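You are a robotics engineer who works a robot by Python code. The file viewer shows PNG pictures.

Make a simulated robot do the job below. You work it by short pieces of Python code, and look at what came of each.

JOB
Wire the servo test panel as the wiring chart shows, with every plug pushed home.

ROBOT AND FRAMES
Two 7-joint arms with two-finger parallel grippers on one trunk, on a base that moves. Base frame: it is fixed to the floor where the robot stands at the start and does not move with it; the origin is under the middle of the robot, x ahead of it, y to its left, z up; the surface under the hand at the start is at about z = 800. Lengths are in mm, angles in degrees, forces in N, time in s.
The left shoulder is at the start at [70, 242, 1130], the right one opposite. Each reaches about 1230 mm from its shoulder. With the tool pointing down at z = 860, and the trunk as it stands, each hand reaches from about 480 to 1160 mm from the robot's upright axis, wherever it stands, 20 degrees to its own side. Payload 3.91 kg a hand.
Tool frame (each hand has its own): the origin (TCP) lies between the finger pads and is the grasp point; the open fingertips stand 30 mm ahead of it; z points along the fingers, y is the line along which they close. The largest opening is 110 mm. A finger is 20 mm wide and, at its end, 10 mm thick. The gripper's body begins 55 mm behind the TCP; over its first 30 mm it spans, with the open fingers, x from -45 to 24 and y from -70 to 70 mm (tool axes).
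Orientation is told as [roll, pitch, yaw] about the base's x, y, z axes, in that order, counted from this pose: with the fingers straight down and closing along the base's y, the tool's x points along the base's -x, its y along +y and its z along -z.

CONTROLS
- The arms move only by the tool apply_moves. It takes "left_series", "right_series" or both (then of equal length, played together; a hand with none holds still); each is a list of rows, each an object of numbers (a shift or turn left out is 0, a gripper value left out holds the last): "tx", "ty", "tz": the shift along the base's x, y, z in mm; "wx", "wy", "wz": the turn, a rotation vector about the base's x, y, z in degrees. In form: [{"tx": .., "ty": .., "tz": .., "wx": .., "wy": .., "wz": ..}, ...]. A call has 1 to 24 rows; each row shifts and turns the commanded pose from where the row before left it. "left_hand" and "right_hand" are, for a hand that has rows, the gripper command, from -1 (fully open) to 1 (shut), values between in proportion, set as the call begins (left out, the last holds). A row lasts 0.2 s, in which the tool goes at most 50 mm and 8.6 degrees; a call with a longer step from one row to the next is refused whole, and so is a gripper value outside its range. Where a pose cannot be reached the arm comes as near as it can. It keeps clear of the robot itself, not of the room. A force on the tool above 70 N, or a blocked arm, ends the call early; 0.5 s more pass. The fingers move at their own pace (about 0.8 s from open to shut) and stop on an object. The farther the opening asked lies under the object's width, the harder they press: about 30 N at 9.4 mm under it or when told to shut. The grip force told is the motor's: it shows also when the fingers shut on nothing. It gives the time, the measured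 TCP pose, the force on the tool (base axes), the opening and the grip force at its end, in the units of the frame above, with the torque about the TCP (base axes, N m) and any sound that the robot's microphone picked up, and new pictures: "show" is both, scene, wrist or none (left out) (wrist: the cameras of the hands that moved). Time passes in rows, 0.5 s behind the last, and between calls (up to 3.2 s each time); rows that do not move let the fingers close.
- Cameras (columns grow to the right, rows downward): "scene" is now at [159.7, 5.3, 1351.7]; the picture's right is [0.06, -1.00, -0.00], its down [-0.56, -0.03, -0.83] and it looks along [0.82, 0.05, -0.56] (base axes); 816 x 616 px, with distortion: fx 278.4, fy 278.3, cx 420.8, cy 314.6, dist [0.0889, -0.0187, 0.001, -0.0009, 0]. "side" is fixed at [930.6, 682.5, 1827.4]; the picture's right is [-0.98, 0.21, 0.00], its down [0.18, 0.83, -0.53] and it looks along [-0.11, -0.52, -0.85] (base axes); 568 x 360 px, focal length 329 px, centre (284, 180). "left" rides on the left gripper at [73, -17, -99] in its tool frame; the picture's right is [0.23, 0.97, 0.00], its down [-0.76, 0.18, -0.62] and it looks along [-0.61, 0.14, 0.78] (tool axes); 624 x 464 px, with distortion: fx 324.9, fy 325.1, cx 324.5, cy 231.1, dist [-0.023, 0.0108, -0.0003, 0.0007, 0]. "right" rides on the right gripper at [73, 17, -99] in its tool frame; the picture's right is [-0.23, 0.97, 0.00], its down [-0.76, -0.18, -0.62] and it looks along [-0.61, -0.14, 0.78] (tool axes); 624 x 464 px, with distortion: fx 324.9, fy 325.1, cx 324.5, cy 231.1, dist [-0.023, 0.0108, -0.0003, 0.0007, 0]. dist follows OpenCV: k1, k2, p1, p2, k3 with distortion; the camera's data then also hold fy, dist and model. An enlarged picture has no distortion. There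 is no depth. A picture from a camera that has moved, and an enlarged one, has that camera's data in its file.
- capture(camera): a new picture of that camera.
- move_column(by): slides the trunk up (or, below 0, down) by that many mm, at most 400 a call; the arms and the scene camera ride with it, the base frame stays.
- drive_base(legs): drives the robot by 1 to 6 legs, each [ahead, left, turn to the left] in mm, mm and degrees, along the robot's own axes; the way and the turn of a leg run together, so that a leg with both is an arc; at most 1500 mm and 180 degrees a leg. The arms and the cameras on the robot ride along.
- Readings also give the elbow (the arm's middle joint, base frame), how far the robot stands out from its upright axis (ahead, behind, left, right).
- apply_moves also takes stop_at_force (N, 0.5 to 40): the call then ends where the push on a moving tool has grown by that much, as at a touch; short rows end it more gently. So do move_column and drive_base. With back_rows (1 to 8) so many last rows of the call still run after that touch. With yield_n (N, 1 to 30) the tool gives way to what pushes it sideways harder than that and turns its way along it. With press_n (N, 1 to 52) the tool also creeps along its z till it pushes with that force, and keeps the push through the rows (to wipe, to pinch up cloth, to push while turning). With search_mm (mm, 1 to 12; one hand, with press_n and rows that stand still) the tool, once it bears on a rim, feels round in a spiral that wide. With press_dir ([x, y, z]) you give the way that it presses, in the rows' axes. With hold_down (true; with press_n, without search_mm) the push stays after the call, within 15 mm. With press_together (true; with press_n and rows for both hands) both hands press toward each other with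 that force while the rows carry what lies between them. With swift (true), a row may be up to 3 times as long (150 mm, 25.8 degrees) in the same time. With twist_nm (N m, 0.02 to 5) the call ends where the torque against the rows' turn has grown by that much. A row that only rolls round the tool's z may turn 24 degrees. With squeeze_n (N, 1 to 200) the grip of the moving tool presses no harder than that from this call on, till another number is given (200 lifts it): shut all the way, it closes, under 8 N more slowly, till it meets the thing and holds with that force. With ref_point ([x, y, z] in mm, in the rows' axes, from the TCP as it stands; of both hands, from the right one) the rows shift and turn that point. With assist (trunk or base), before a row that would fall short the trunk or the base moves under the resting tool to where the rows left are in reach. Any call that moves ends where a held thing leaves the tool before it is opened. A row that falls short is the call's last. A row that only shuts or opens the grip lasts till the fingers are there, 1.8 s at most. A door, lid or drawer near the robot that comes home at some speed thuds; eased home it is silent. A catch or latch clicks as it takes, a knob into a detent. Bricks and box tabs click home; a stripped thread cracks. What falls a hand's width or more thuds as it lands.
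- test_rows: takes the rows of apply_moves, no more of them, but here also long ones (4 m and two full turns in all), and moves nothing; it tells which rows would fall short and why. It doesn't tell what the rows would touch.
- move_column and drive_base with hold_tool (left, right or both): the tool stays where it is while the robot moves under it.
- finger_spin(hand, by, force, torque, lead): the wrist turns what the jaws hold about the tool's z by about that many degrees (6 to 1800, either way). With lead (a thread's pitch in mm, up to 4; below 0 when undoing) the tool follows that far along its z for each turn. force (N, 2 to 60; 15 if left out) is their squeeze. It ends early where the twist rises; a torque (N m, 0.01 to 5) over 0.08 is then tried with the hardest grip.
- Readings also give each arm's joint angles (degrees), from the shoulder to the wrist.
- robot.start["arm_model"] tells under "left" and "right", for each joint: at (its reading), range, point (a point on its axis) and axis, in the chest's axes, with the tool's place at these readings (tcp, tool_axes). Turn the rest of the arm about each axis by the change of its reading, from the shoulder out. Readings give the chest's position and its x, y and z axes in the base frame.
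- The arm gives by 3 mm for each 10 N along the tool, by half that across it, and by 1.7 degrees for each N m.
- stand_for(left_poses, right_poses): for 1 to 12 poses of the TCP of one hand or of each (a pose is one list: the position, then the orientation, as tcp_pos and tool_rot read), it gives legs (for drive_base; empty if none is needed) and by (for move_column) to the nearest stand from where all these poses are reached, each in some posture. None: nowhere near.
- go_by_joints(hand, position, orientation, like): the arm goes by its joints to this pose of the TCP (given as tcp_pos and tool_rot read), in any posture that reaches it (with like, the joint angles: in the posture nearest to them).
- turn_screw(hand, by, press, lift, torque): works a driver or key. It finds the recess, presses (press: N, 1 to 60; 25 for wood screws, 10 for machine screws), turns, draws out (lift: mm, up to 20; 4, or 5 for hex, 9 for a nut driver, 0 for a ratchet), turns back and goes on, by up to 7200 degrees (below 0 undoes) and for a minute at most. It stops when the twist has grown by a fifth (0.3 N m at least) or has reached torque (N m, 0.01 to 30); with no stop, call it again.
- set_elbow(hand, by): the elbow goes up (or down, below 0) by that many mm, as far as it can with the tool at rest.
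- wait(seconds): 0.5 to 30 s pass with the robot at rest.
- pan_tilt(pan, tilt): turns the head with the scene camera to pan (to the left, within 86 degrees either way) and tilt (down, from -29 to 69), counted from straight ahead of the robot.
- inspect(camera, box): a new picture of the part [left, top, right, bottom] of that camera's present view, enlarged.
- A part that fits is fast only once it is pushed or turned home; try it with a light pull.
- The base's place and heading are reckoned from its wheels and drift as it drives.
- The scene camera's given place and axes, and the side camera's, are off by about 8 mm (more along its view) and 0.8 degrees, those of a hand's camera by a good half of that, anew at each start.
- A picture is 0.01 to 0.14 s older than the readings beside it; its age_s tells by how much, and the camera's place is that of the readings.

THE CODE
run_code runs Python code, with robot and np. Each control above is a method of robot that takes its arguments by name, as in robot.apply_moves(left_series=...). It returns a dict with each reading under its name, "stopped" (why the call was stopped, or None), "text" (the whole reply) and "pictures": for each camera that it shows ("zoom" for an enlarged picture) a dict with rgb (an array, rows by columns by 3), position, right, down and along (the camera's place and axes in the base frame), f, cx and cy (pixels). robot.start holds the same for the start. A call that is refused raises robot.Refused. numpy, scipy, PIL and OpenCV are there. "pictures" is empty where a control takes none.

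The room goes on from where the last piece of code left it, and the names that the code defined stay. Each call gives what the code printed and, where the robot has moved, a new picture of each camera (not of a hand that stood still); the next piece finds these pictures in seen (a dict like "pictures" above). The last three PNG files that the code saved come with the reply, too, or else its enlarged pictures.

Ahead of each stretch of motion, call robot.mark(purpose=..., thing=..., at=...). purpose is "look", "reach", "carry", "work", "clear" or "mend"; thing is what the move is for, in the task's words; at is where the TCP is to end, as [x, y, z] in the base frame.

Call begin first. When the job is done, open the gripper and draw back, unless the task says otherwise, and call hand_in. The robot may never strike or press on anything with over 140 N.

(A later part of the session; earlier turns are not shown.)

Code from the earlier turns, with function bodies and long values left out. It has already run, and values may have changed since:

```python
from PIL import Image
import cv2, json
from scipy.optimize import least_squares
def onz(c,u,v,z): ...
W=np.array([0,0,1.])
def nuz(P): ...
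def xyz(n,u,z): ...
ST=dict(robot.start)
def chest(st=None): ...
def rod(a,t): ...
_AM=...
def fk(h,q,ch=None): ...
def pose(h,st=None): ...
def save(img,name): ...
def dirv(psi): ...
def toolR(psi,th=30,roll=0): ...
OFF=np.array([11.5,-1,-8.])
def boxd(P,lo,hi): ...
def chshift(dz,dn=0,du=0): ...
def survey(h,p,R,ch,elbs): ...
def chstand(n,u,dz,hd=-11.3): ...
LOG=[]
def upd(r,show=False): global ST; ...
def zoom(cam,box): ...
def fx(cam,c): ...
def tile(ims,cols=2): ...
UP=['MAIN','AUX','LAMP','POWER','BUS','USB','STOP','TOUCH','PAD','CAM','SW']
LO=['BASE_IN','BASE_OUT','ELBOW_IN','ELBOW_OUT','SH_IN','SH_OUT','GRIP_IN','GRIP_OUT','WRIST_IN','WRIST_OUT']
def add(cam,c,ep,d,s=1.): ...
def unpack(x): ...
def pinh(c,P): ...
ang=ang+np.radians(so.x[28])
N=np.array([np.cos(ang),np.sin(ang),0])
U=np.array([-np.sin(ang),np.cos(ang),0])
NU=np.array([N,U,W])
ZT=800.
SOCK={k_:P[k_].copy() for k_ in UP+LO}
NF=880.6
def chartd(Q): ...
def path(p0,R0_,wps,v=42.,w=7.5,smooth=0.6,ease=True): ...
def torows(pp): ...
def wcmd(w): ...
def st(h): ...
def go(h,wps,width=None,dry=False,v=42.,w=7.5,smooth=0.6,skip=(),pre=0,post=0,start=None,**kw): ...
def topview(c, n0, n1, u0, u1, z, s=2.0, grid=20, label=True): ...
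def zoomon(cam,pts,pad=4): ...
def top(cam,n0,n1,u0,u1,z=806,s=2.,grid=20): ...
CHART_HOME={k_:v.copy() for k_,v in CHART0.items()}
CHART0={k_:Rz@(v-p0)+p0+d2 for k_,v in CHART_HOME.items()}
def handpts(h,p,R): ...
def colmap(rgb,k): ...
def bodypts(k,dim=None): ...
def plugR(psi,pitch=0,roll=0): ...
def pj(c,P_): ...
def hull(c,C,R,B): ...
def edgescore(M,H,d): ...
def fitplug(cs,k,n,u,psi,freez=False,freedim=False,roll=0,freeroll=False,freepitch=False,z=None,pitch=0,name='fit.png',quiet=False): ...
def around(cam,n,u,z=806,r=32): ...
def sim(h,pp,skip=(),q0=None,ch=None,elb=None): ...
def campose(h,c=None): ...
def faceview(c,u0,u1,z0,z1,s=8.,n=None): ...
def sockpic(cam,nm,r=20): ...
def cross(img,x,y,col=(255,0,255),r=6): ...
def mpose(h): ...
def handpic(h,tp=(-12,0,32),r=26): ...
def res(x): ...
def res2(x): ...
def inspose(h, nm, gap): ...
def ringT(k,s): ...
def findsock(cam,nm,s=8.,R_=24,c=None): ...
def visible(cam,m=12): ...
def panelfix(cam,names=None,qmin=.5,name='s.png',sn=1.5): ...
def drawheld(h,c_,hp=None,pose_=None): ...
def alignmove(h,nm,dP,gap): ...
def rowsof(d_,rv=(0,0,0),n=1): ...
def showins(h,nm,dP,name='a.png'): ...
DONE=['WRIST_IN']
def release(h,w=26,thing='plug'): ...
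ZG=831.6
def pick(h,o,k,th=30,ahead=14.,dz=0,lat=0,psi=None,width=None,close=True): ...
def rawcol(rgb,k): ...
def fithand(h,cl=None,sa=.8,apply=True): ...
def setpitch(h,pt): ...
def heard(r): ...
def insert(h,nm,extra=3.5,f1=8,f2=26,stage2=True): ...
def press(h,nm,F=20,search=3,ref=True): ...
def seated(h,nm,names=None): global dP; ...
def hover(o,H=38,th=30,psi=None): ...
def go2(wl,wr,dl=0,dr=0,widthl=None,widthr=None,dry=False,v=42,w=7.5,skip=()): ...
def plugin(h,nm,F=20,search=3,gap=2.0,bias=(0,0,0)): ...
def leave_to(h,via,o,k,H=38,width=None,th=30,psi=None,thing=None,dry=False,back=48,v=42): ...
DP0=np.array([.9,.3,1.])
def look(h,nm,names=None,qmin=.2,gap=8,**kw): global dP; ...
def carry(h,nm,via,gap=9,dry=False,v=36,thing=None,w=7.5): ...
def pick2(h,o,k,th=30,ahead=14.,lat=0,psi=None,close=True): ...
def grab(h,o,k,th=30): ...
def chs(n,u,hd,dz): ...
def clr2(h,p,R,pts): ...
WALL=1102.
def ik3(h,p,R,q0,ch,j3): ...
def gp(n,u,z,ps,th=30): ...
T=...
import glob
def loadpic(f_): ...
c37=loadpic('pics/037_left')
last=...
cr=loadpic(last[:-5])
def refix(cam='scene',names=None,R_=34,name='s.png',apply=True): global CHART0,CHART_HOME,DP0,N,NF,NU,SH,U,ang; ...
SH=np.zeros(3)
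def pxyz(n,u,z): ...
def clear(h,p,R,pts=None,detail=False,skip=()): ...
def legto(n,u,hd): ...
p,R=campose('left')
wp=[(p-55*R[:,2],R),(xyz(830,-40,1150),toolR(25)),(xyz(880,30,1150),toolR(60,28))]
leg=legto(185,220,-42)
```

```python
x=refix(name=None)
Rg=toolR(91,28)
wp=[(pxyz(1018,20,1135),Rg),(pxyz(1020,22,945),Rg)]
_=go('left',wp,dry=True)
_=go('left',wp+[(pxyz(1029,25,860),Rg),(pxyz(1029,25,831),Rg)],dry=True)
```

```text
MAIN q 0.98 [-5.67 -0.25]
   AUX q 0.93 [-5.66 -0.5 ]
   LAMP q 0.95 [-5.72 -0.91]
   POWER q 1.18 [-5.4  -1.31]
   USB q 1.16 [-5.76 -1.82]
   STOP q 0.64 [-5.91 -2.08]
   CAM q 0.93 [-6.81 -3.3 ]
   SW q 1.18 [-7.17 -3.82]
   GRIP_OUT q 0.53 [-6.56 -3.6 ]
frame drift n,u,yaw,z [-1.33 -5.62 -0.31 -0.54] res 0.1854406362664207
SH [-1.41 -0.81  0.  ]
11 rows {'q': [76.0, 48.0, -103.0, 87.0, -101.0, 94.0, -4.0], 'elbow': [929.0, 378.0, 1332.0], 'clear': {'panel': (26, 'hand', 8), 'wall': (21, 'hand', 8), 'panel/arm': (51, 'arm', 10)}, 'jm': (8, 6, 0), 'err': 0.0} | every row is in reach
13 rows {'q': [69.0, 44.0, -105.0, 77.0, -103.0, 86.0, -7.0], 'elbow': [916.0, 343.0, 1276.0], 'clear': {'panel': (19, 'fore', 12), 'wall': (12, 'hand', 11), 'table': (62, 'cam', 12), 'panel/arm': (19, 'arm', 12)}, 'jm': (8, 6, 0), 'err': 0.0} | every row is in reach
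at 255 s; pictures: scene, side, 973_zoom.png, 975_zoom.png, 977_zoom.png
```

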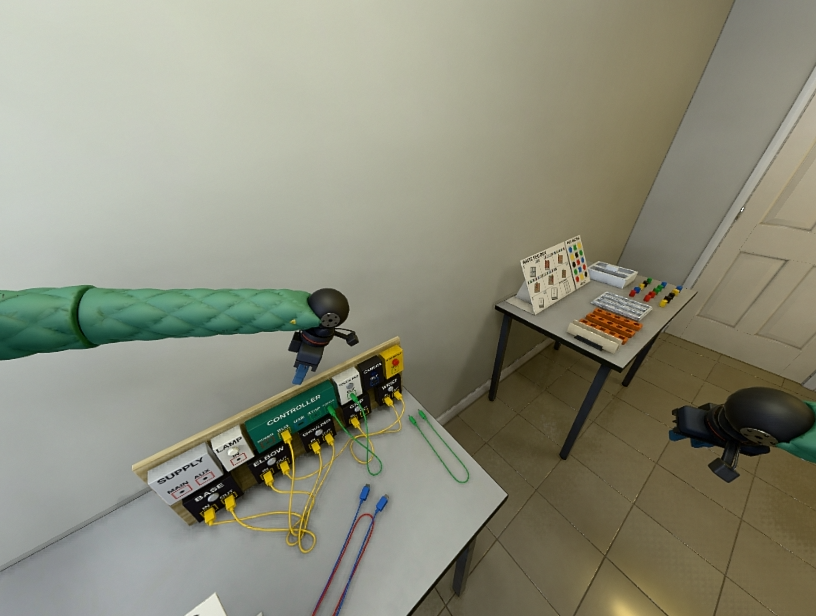

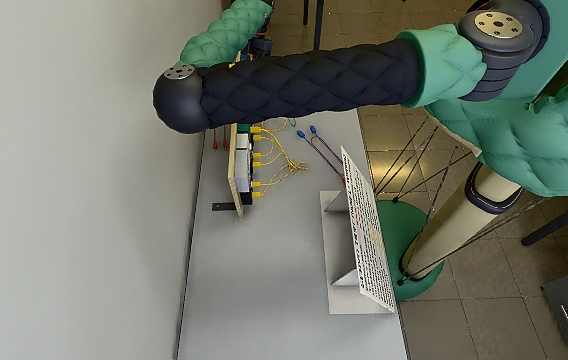

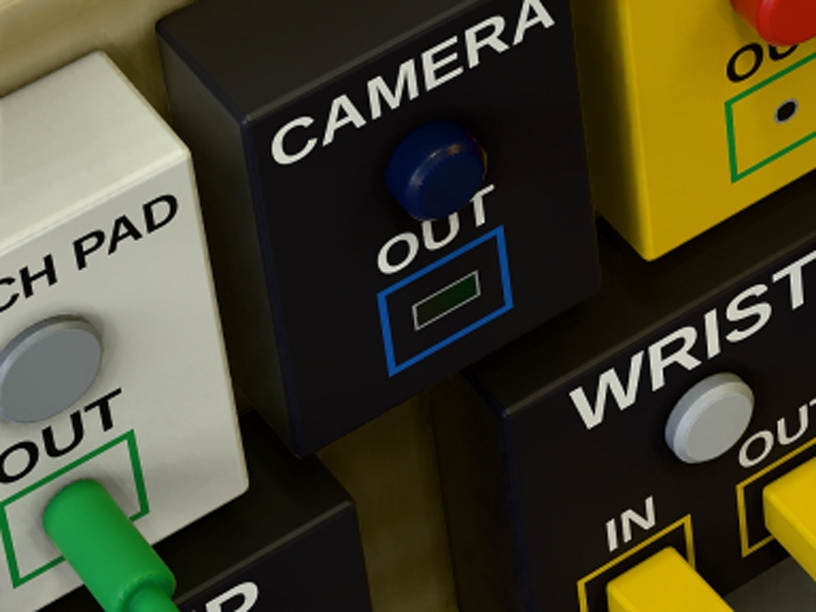

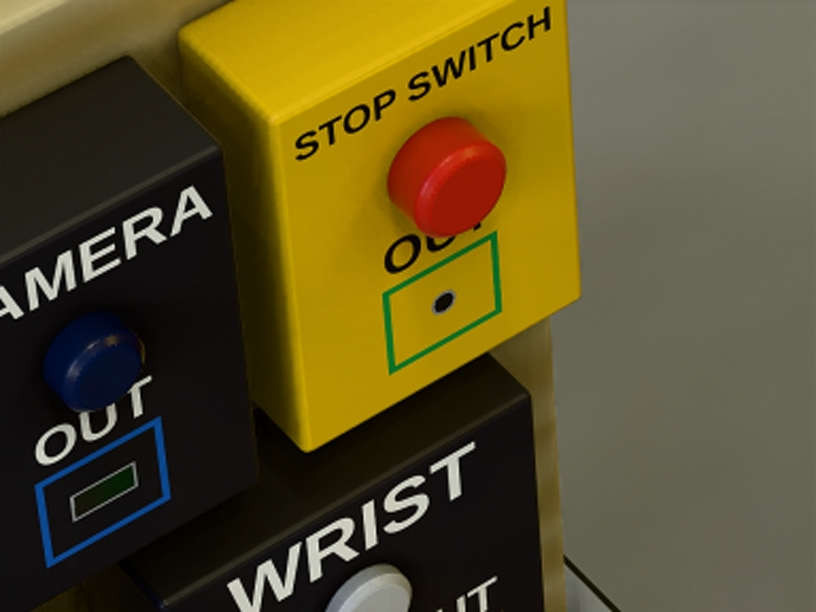

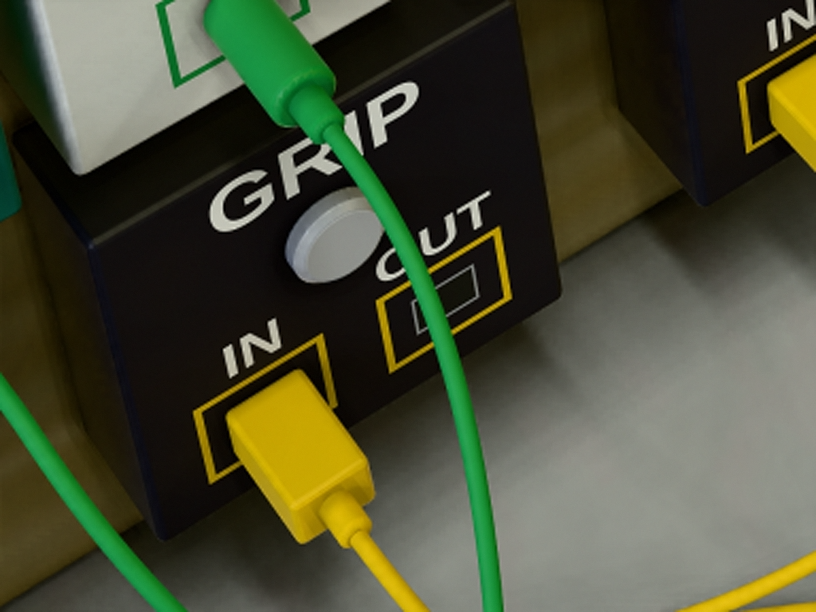

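```python
wp=[(pxyz(1017,20,1138),Rg),(pxyz(1018,22,915),Rg)]
r=go('left',wp,v=30,start=mpose('left'),smooth=.4)
cl=around('left',1033,38,r=45)
o=fitplug([around('left',1033,38,r=28)],'r',1033,38,95,name='a.png');ob_=fitplug([around('left',993,35,r=28)],'r',993,35,95,name=None)
c_=fx('left',robot.capture(camera='left')['pictures']['left'])
save(topview(c_,900,1130,0,260,800,3,10),'b.png')
```

```text
left t 258.5 tcp nuz [1017.66   20.68  914.1 ] rpy [0.0, -28.2, 80.2] w 26.4 gf 0.1 F nuz [ 0.59 -0.4   0.5 ] T [-0.01, -0.02, 0.01] q [  76.   47. -107.   85. -100.   89.   -4.] elb [ 933.  369. 1330.]
plug r n,u,psi,z [1037.7   37.6   95.4  806.5] dim [27.4 13.  13. ] roll,pitch [0. 0.] score 0.62
plug r n,u,psi,z [998.4  33.8  95.6 806.5] dim [27.4 13.  13. ] roll,pitch [0. 0.] score 0.58
at 259 s; pictures: scene, left, side, a.png, b.png
```

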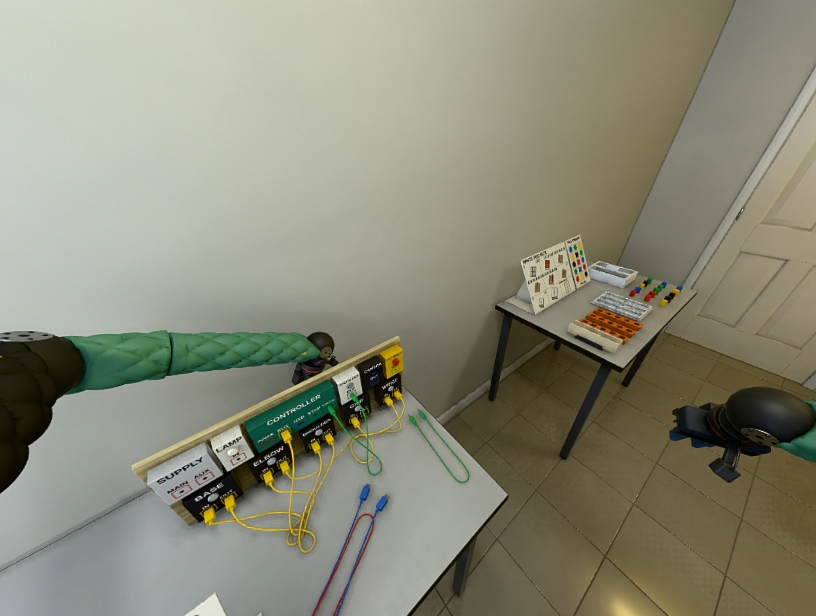

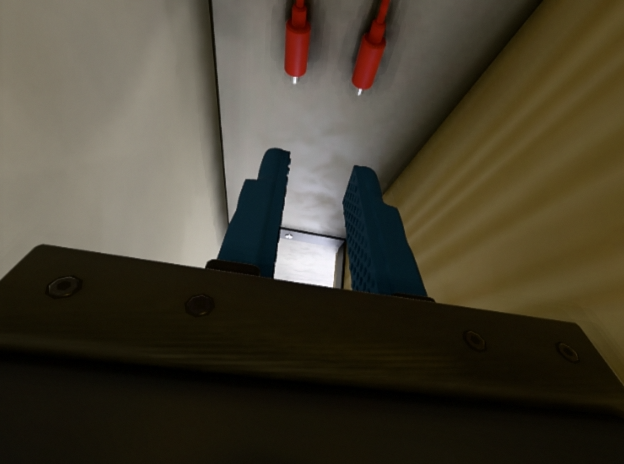

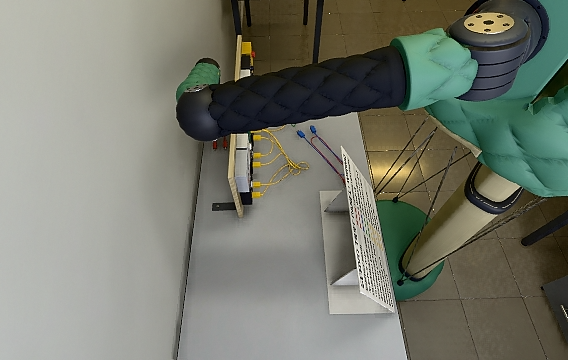

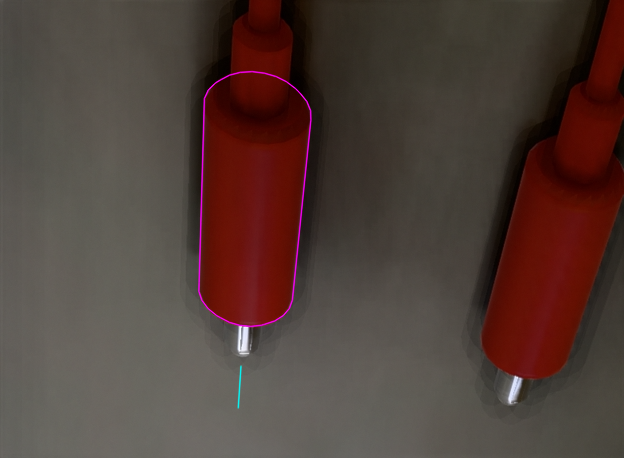

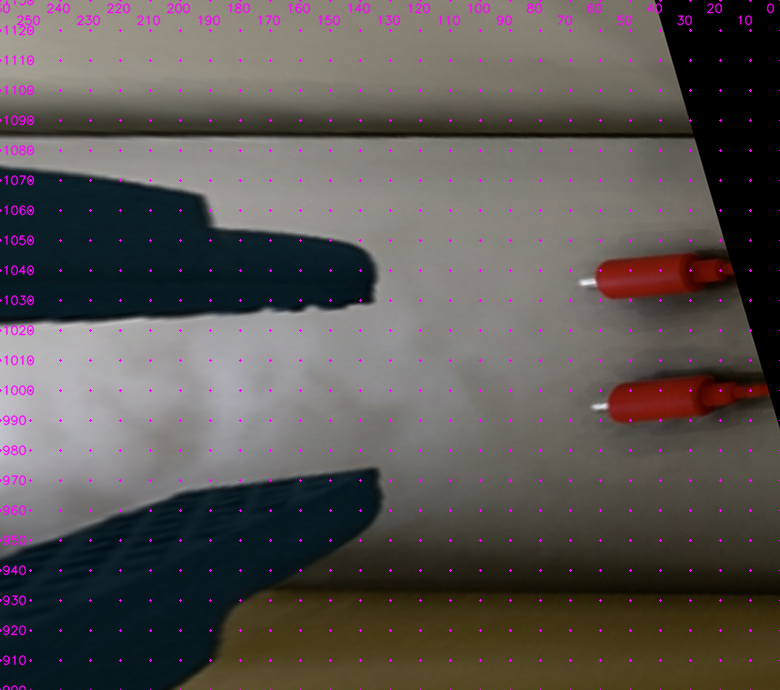

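```python
th=28;Rt=toolR(93,th);t=np.radians(th)
pg=o['C']-dirv(93)*(13+30*np.sin(t)+10*np.cos(t)-23.66-.2)-N*2.5;pg[2]=ZG+2.5+(10*np.sin(t)+30*np.cos(t)-30.98)
_=go('left',[(pg+W*28,Rt),(pg,Rt)],dry=True,v=15)
r=go('left',[(pg+W*26,Rt)],v=20,start=campose('left'),width=30,smooth=.4)
o=fitplug([around('left',o['n'],o['u'],r=26)],'r',o['n'],o['u'],o['psi'],name='a.png')
print(clear('left',*pose('left'),fk('left',ST['left_joint angles'])[2],True))
ok=pick2('left',o,'r',th=28,ahead=13.,lat=2.0,psi=93.5)
```

```text
7 rows {'q': [71.0, 43.0, -108.0, 76.0, -101.0, 85.0, -6.0], 'elbow': [921.0, 338.0, 1287.0], 'clear': {'panel': (27, 'hand', 0), 'wall': (1, 'hand', 4), 'table': (65, 'cam', 6), 'panel/arm': (30, 'arm', 6)}, 'jm': (25, 6, 0), 'err': 0.0} | every row is in reach
left t 259.8 tcp nuz [1034.33   25.63  861.  ] rpy [-0.3, -28.2, 82.1] w 30.4 gf 0.1 F nuz [-0.18 -0.14  0.5 ] T [0.01, 0.03, 0.03] q [  72.   45. -107.   78. -101.   86.   -6.] elb [ 924.  354. 1304.]
plug r n,u,psi,z [1038.1   38.4   95.6  806.5] dim [27.4 13.  13. ] roll,pitch [0. 0.] score 0.59
{'chart': (242, 'upper'), 'panel': (41, 'hand'), 'wall': (3, 'hand'), 'table': (91, 'cam'), 'panel/arm': (43, 'arm')}
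STOPPED stopped in row 8 (left hand): the force on the tool changed by as much as was asked; the commanded pose now lies on the row's line, as far along as the tool got
left t 262.4 tcp nuz [1037.99   24.61  831.2 ] rpy [0.0, -28.0, 83.0] w 30.3 gf 0.0 F nuz [-0.35 -0.27  1.  ] T [-0.01, -0.01, 0.0] q [  71.   43. -108.   75. -100.   84.   -6.] elb [ 923.  340. 1287.]
left t 263.1 tcp nuz [1036.95   24.21  830.7 ] rpy [0.1, -28.1, 82.9] w 11.6 gf 30.2 F nuz [0.06 0.22 0.5 ] T [-0.02, -0.03, -0.02] q [  71.   43. -108.   74. -100.   84.   -6.] elb [ 920.  338. 1286.]
in hand (ahead, side, up) [ 15.46   0.   -24.12]
at 263 s; pictures: scene, left, side, a.png
```

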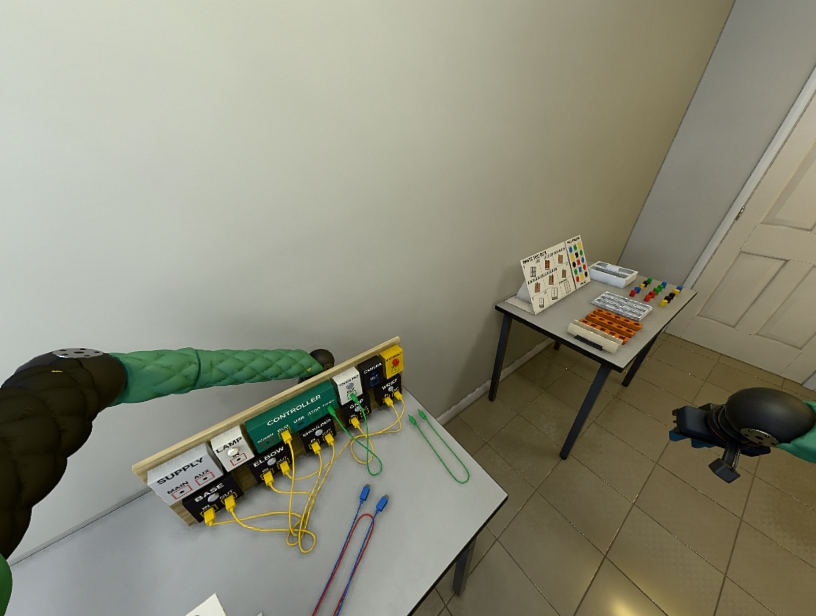

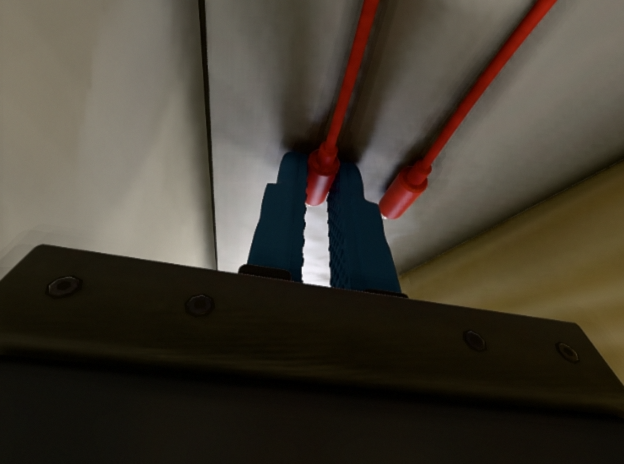

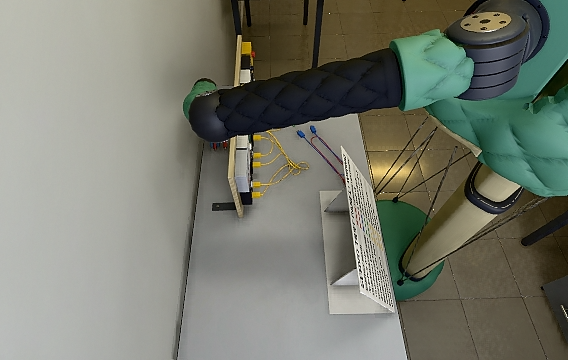

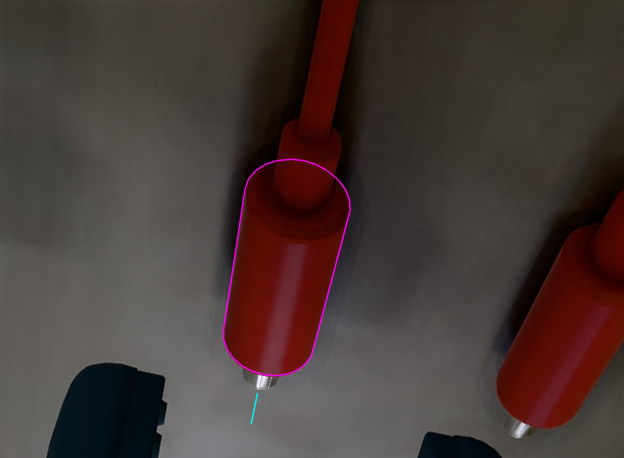

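```python
import inspect as _i
st('left'); st('right')
```

```text
left t 263.1 tcp nuz [1036.95   24.21  830.7 ] rpy [0.1, -28.1, 82.9] w 11.6 gf 30.2 F nuz [0.06 0.22 0.5 ] T [-0.02, -0.03, -0.02] q [  71.   43. -108.   74. -100.   84.   -6.] elb [ 920.  338. 1286.]
right t 263.1 tcp nuz [ 233.37 -568.24 1080.8 ] rpy [0.3, -25.2, -73.5] w 25.8 gf 0.1 F nuz [ 0.1   0.02 -0.2 ] T [0.0, 0.01, 0.0] q [  91.   91. -114.  127. -129.   60. -112.] elb [-280. -416. 1420.]
at 263 s; pictures: none, as the robot has not moved
```

```python
a=robot.capture(camera='side')['pictures']['side'];b=robot.capture(camera='scene')['pictures']['scene'];c=robot.capture(camera='left')['pictures']['left']
save(cv2.resize(a['rgb'],None,fx=2,fy=2,interpolation=cv2.INTER_CUBIC),'a.png');save(b['rgb'],'b.png');save(c['rgb'],'c.png')
```

```text
at 263 s; pictures: a.png, b.png, c.png
```

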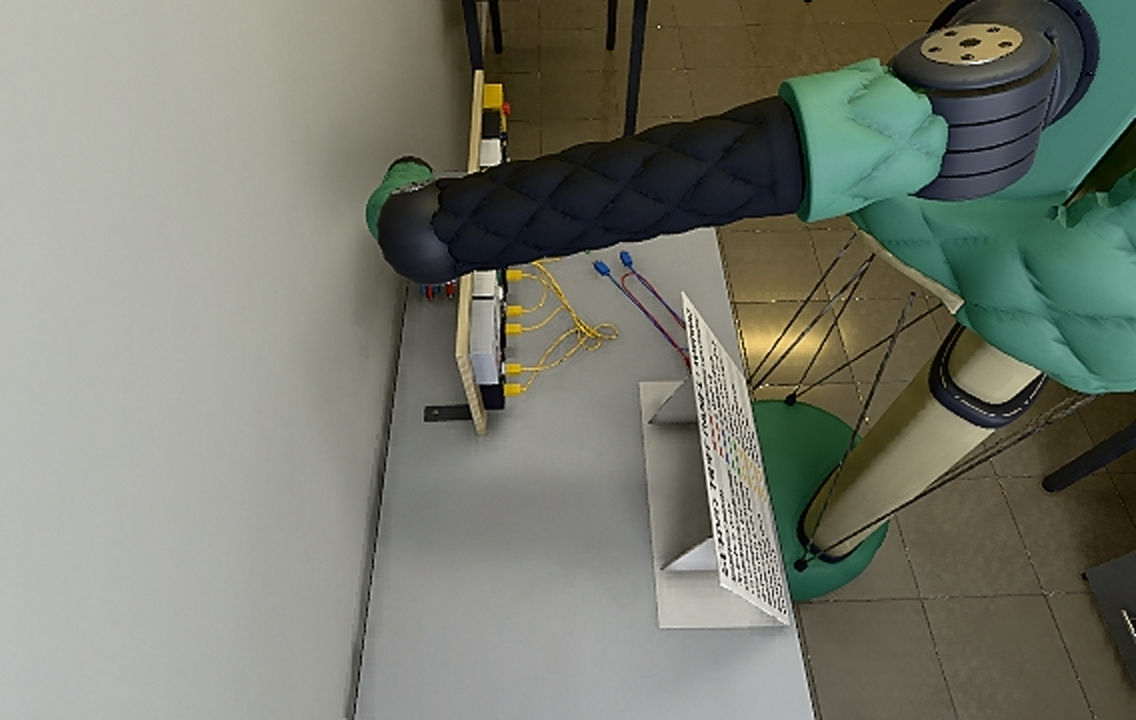

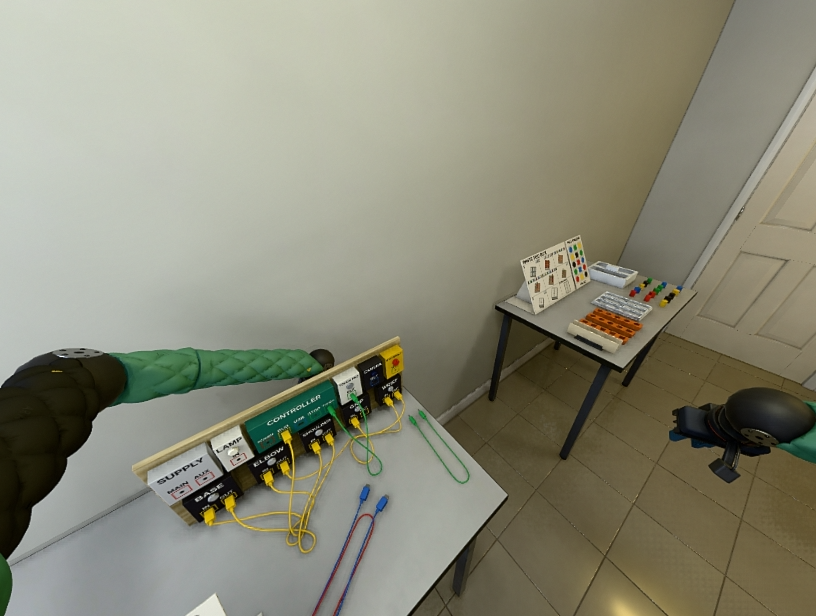

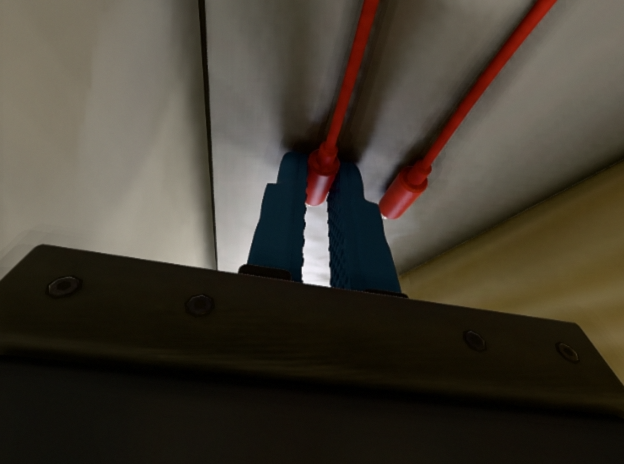

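```python
print([ (l['t'],round(l['chest'][2]) if 'chest' in l else None) for l in LOG[::25]]);print([k for k in ST])
p,R=campose('left');print(nuz(p),ST['robot x, y, heading'],SH)
wp=[(xyz(1026,24,880),toolR(93.5,28)),(xyz(1022,24,1110),toolR(93.5,32)),(xyz(1018,24,1345),toolR(60,48))]
pp=go('left',wp,dry=True,v=36,start=(p,R))
```

```text
[(2.7, None), (53.2, None), (112.2, None), (168.9, None), (229.7, None)]
['stopped', 'text', 't', 'left_tcp_pos', 'left_tool_rot', 'left_ft_force', 'left_ft_torque', 'left_width', 'left_finger_force', 'left_joint angles', 'left_elbow', 'right_tcp_pos', 'right_tool_rot', 'right_ft_force', 'right_ft_torque', 'right_width', 'right_finger_force', 'right_joint angles', 'right_elbow', 'trunk travel left (down, up)', 'robot x, y, heading', 'stands out', 'chest position', 'chest axes', 'head pan, tilt', 'pictures', 'arm_model', "left joints allow a turn about the tool's z of", 'left_mean force', 'right_mean force', 'stopped in row 9 (left hand)', 'the left tool went since the first touch', 'heard', 'stopped in row 3 (left hand)', 'stopped in row 4 (left hand)', "right joints allow a turn about the tool's z of", 'the right tool went since the first touch', 'stopped in row 3 (right hand)', 'stopped in row 8 (left hand)']
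[1037.32   24.34  830.52] [219.4, 179.0, -53.9] [-1.41 -0.81  0.  ]
16 rows {'q': [107.0, 51.0, -108.0, 104.0, -104.0, 125.0, -33.0], 'elbow': [931.0, 398.0, 1534.0], 'clear': {'panel': (31, 'hand', 4), 'wall': (2, 'hand', 0), 'panel/arm': (33, 'arm', 0)}, 'jm': (-10, 6, 14), 'err': 0.0} | every row is in reach
at 263 s; pictures: scene, side
```

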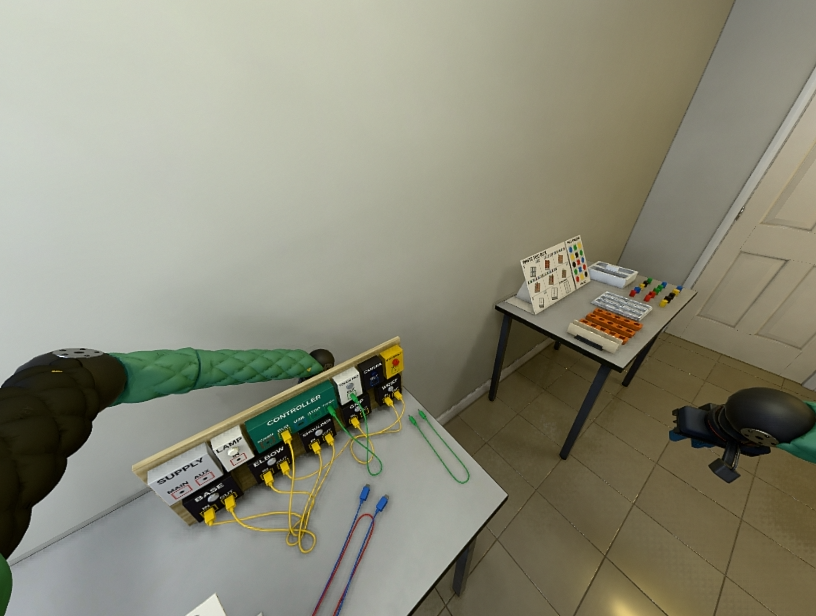

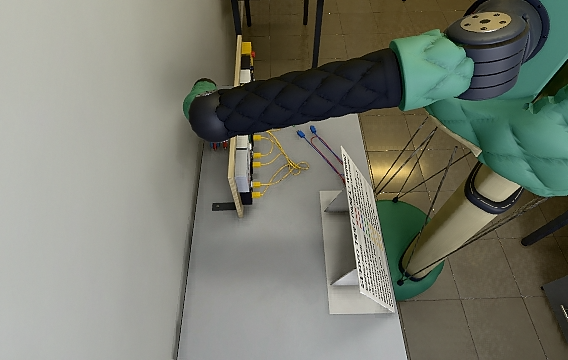

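```python
print([ (l['t'],round(l['chest position'][2]),l['robot x, y, heading']) for l in LOG[::14] if 'chest position' in l])
for ps,th in ((20,50),(30,52),(10,48),(40,56)):
    wp=[(xyz(1026,24,880),toolR(93.5,28)),(xyz(1022,24,1100),toolR(93.5,32)),(xyz(1026,24,1340),toolR(ps,th))]
    print(ps,th);pp=go('left',wp,dry=True,v=36,start=(p,R))
```

```text
[(2.7, 1129, [159.9, 132.2, -11.2]), (31.3, 1431, [159.8, 132.1, -11.2]), (59.3, 1431, [159.7, 132.2, -11.2]), (91.8, 1432, [159.8, 132.2, -11.2]), (124.3, 1432, [159.8, 132.2, -11.2]), (155.1, 1434, [190.9, 290.2, -11.2]), (188.5, 1428, [190.9, 290.2, -11.2]), (226.1, 1428, [190.9, 290.2, -11.2])]
20 50
19 rows {'q': [112.0, 58.0, -113.0, 117.0, -125.0, 106.0, -64.0], 'elbow': [919.0, 467.0, 1541.0], 'clear': {'panel': (31, 'hand', 3), 'wall': (2, 'hand', 0), 'panel/arm': (33, 'arm', 0)}, 'jm': (3, 6, 12), 'err': 0.0} | every row is in reach
30 52
18 rows {'q': [111.0, 55.0, -113.0, 114.0, -123.0, 112.0, -56.0], 'elbow': [923.0, 440.0, 1546.0], 'clear': {'panel': (31, 'hand', 4), 'wall': (2, 'hand', 0), 'panel/arm': (33, 'arm', 0)}, 'jm': (0, 6, 13), 'err': 0.0} | every row is in reach
10 48
21 rows {'q': [112.0, 61.0, -112.0, 119.0, -127.0, 99.0, -72.0], 'elbow': [913.0, 494.0, 1534.0], 'clear': {'panel': (31, 'hand', 4), 'wall': (2, 'hand', 0), 'panel/arm': (33, 'arm', 0)}, 'jm': (5, 6, 12), 'err': 0.0} | every row is in reach
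40 56
17 rows {'q': [111.0, 52.0, -115.0, 110.0, -120.0, 119.0, -49.0], 'elbow': [926.0, 412.0, 1551.0], 'clear': {'panel': (31, 'hand', 4), 'wall': (2, 'hand', 0), 'panel/arm': (33, 'arm', 0)}, 'jm': (-5, 6, 14), 'err': 0.0} | every row is in reach
at 263 s; pictures: scene, side
```

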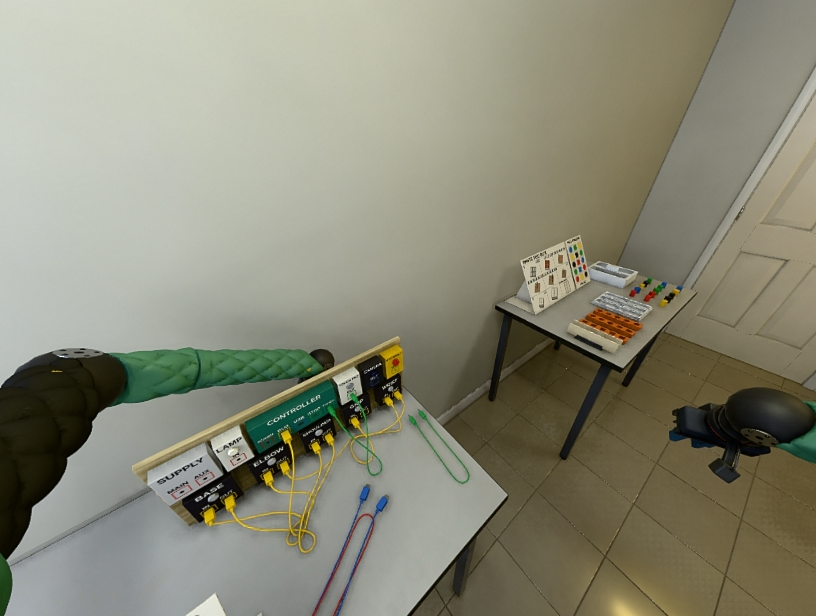

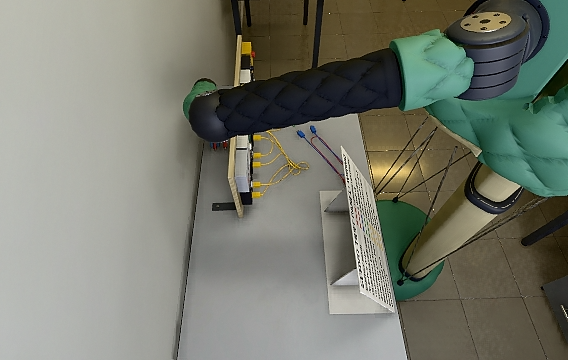

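```python
wp=[(xyz(1026,24,885),toolR(93.5,28)),(xyz(1022,24,1085),toolR(93.5,31)),(xyz(1024,24,1185),toolR(50,40)),(xyz(1026,24,1340),toolR(20,50))]
pp=go('left',wp,dry=True,v=36,start=(p,R))
s_=sim('left',pp)
if s_['jm'][0]>=3 and s_['clear']['panel'][0]>25:
    robot.mark(purpose='carry',thing='red lead plug to SUPPLY MAIN',at=inspose('left','MAIN',0)[0].tolist())
    r=go('left',wp,v=36,start=(p,R))
    a=robot.capture(camera='side')['pictures']['side']
    z_=zoom('side',[120,0,360,240]);save(z_['rgb'],'a.png')
```

```text
19 rows {'q': [112.0, 58.0, -113.0, 117.0, -126.0, 106.0, -64.0], 'elbow': [919.0, 467.0, 1540.0], 'clear': {'panel': (31, 'hand', 3), 'wall': (2, 'hand', 0), 'panel/arm': (34, 'arm', 0)}, 'jm': (7, 6, 11), 'err': 0.0} | every row is in reach
left t 267.4 tcp nuz [1025.4    21.77 1340.5 ] rpy [0.7, -50.0, 8.7] w 11.6 gf 30.3 F nuz [ 0.48  1.72 -0.1 ] T [0.02, 0.02, 0.02] q [ 115.   57. -117.  116. -125.  104.  -63.] elb [ 916.  470. 1552.]
at 269 s; pictures: scene, left, side, a.png
```

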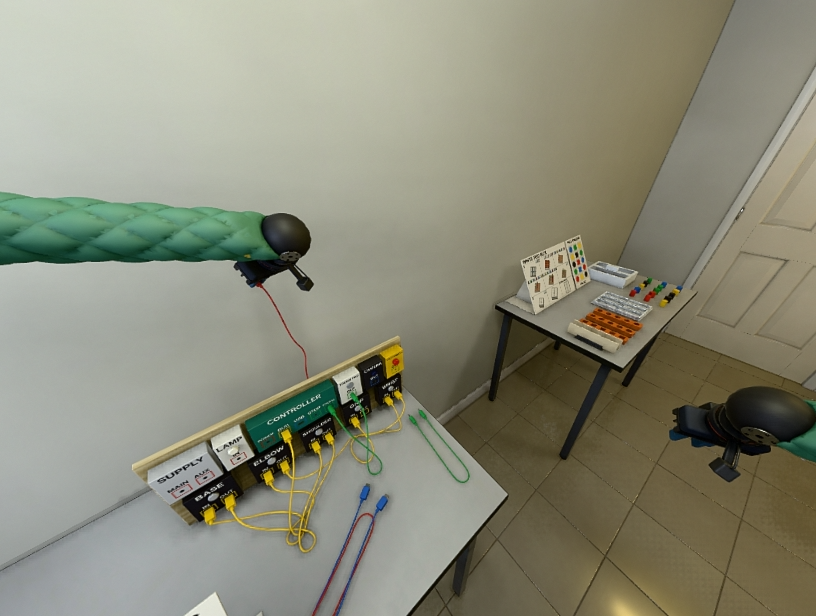

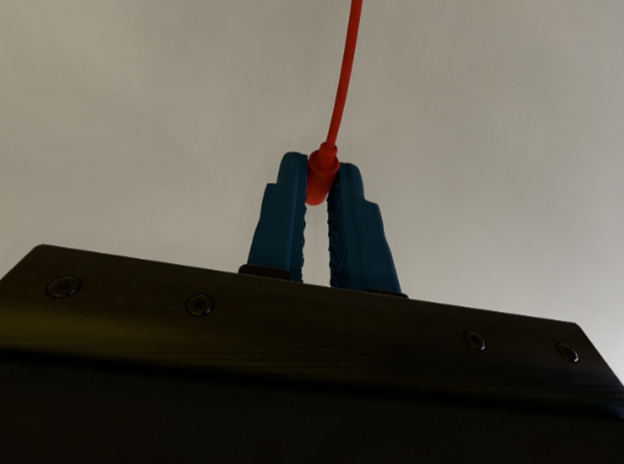

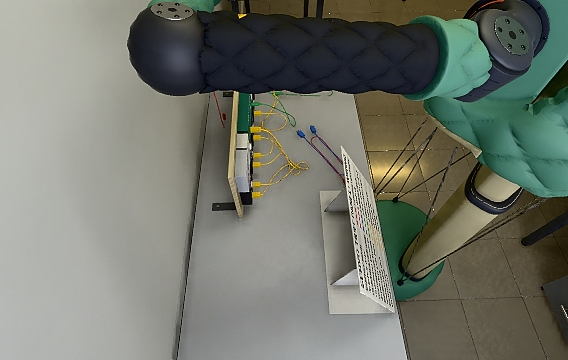

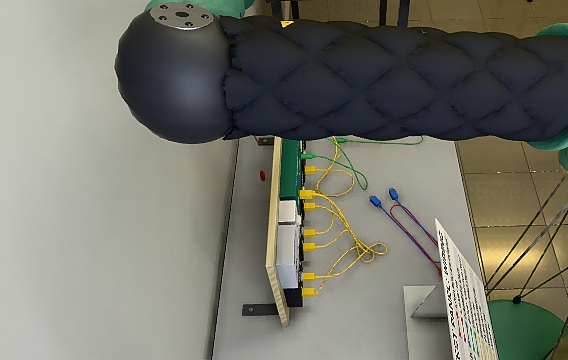

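```python
z_=zoom('side',[180,80,275,140]);save(z_['rgb'],'a.png')
z2=zoom('scene',[220,250,400,390]);save(z2['rgb'],'b.png')
# simulate base arc
x0,y0,h0=ST['robot x, y, heading'];leg=legto(130,160,0);print(leg)
def arc(leg,f):
    t=np.radians(leg[2])*f;h=np.radians(h0);T=np.radians(leg[2])
    v=np.array(leg[:2])*f;k_=np.sinc(t/2/np.pi);a_=h+t/2
    return np.array([x0,y0])+k_*np.array([[np.cos(a_),-np.sin(a_)],[np.sin(a_),np.cos(a_)]])@v,t
for h in ('left','right'):
  p,R=pose(h);_,_,pts,_=fk(h,np.array(ST[h+'_joint angles'],float),chest())
  for f in np.linspace(0,1,9):
    b_,t=arc(leg,f);Rz=rod(W,t);T_=lambda P:(np.array(P)-[x0,y0,0])@Rz.T+[*b_,0]
    print(h,round(f,2),nuz([*b_,0]).round(),nuz(T_(p)).round(),nuz(T_(pts[3])).round(),{k:v[0] for k,v in clear(h,T_(p),Rz@R,T_(pts),True).items()})
```

```text
[-28.545084046347366, -75.30646463377298, 42.861521804766845]
left 0.0 [181. 217.   0.] [1025.   22. 1340.] [ 913.  470. 1552.] {'chart': 336, 'panel': 262, 'wall': 67, 'table': 519, 'panel/arm': 331}
left 0.12 [173. 213.   0.] [1031.   97. 1340.] [ 878.  532. 1552.] {'chart': 342, 'panel': 262, 'wall': 55, 'table': 519, 'panel/arm': 331}
left 0.25 [164. 207.   0.] [1030.  172. 1340.] [ 836.  591. 1552.] {'chart': 349, 'panel': 262, 'wall': 51, 'table': 519, 'panel/arm': 331}
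left 0.38 [157. 200.   0.] [1022.  246. 1340.] [ 790.  646. 1552.] {'chart': 357, 'panel': 262, 'wall': 54, 'table': 519, 'panel/arm': 331}
left 0.5 [149. 193.   0.] [1007.  320. 1340.] [ 738.  696. 1552.] {'chart': 366, 'panel': 262, 'wall': 64, 'table': 519, 'panel/arm': 331}
left 0.62 [143. 186.   0.] [ 985.  391. 1340.] [ 682.  741. 1552.] {'chart': 377, 'panel': 262, 'wall': 81, 'table': 519, 'panel/arm': 331}
left 0.75 [137. 177.   0.] [ 956.  461. 1340.] [ 623.  780. 1552.] {'chart': 375, 'panel': 263, 'wall': 105, 'table': 519, 'panel/arm': 333}
left 0.88 [133. 168.   0.] [ 921.  527. 1340.] [ 559.  814. 1552.] {'chart': 358, 'panel': 269, 'wall': 135, 'table': 519, 'panel/arm': 345}
left 1.0 [129. 159.   0.] [ 880.  590. 1340.] [ 493.  842. 1552.] {'chart': 339, 'panel': 289, 'wall': 172, 'table': 519, 'panel/arm': 369}
right 0.0 [181. 217.   0.] [ 234. -568. 1081.] [-281. -419. 1419.] {'chart': 626, 'panel': 649, 'wall': 806, 'table': 413, 'panel/arm': 688}
right 0.12 [173. 213.   0.] [ 298. -565. 1081.] [-228. -464. 1419.] {'chart': 622, 'panel': 589, 'wall': 743, 'table': 388, 'panel/arm': 633}
right 0.25 [164. 207.   0.] [ 362. -556. 1081.] [-171. -504. 1419.] {'chart': 617, 'panel': 528, 'wall': 681, 'table': 368, 'panel/arm': 576}
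right 0.38 [157. 200.   0.] [ 424. -540. 1081.] [-111. -539. 1419.] {'chart': 612, 'panel': 467, 'wall': 621, 'table': 350, 'panel/arm': 520}
right 0.5 [149. 193.   0.] [ 485. -519. 1081.] [ -48. -568. 1419.] {'chart': 605, 'panel': 405, 'wall': 563, 'table': 336, 'panel/arm': 463}
right 0.62 [143. 186.   0.] [ 544. -492. 1081.] [  17. -591. 1419.] {'chart': 598, 'panel': 344, 'wall': 508, 'table': 329, 'panel/arm': 406}
right 0.75 [137. 177.   0.] [ 600. -460. 1081.] [  85. -608. 1419.] {'chart': 589, 'panel': 284, 'wall': 456, 'table': 324, 'panel/arm': 350}
right 0.88 [133. 168.   0.] [ 652. -423. 1081.] [ 153. -618. 1419.] {'chart': 580, 'panel': 228, 'wall': 407, 'table': 320, 'panel/arm': 297}
right 1.0 [129. 159.   0.] [ 701. -381. 1081.] [ 223. -622. 1419.] {'chart': 550, 'panel': 178, 'wall': 363, 'table': 318, 'panel/arm': 248}
at 274 s; pictures: a.png, b.png
```

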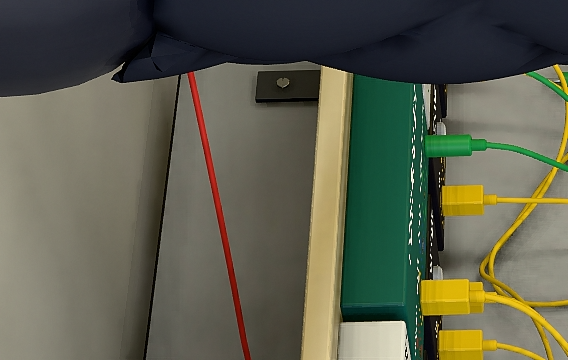

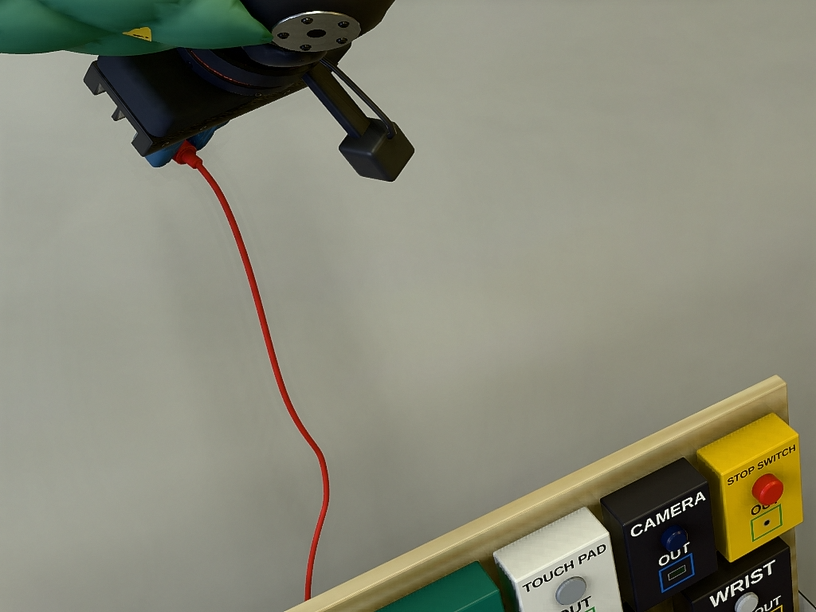

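```python
r=upd(robot.drive_base(legs=[leg]));print(r['text'][:600]);st('left');st('right')
for i in range(3):
    c_=robot.capture(camera='side')['pictures']['side']
z_=zoom('side',[100,100,400,360]);save(z_['rgb'],'a.png')
```

```text
t: 280.1
left_tcp_pos: [975.9, 419.9, 1339.3]
left_tool_rot: [0.8, -49.9, 52.3]
left_ft_force: [0.0, 0.5, -0.2]
left_ft_torque: [0.03, -0.01, -0.01]
left_width: 11.6
left_finger_force: 30.4
left_joint angles: [114.7, 57.3, -116.6, 116.3, -124.7, 104.0, -63.3]
left_elbow: [642.1, 739.1, 1553.1]
right_tcp_pos: [627.3, -504.1, 1080.0]
right_tool_rot: [0.2, -25.1, -29.8]
right_ft_force: [0.1, 0.6, -0.8]
right_ft_torque: [0.01, 0.02, -0.03]
right_width: 25.8
right_finger_force: 0.1
right_joint angles: [87.6, 90.7, -110.2, 127.0, -128.8, 60.1, -111.7]
right_elbow: [114.5, -655.8, 1419.6]
trunk trave
left t 280.1 tcp nuz [ 878.49  597.45 1339.3 ] rpy [0.8, -49.9, 52.3] w 11.6 gf 30.4 F nuz [-0.09  0.49 -0.2 ] T [0.03, -0.01, -0.01] q [ 115.   57. -117.  116. -125.  104.  -63.] elb [ 490.  848. 1553.]
right t 280.1 tcp nuz [ 711.56 -375.91 1080.  ] rpy [0.2, -25.1, -29.8] w 25.8 gf 0.1 F nuz [-0.02  0.61 -0.8 ] T [0.01, 0.02, -0.03] q [  88.   91. -110.  127. -129.   60. -112.] elb [ 237. -622. 1420.]
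at 283 s; pictures: scene, right, left, side, a.png
```

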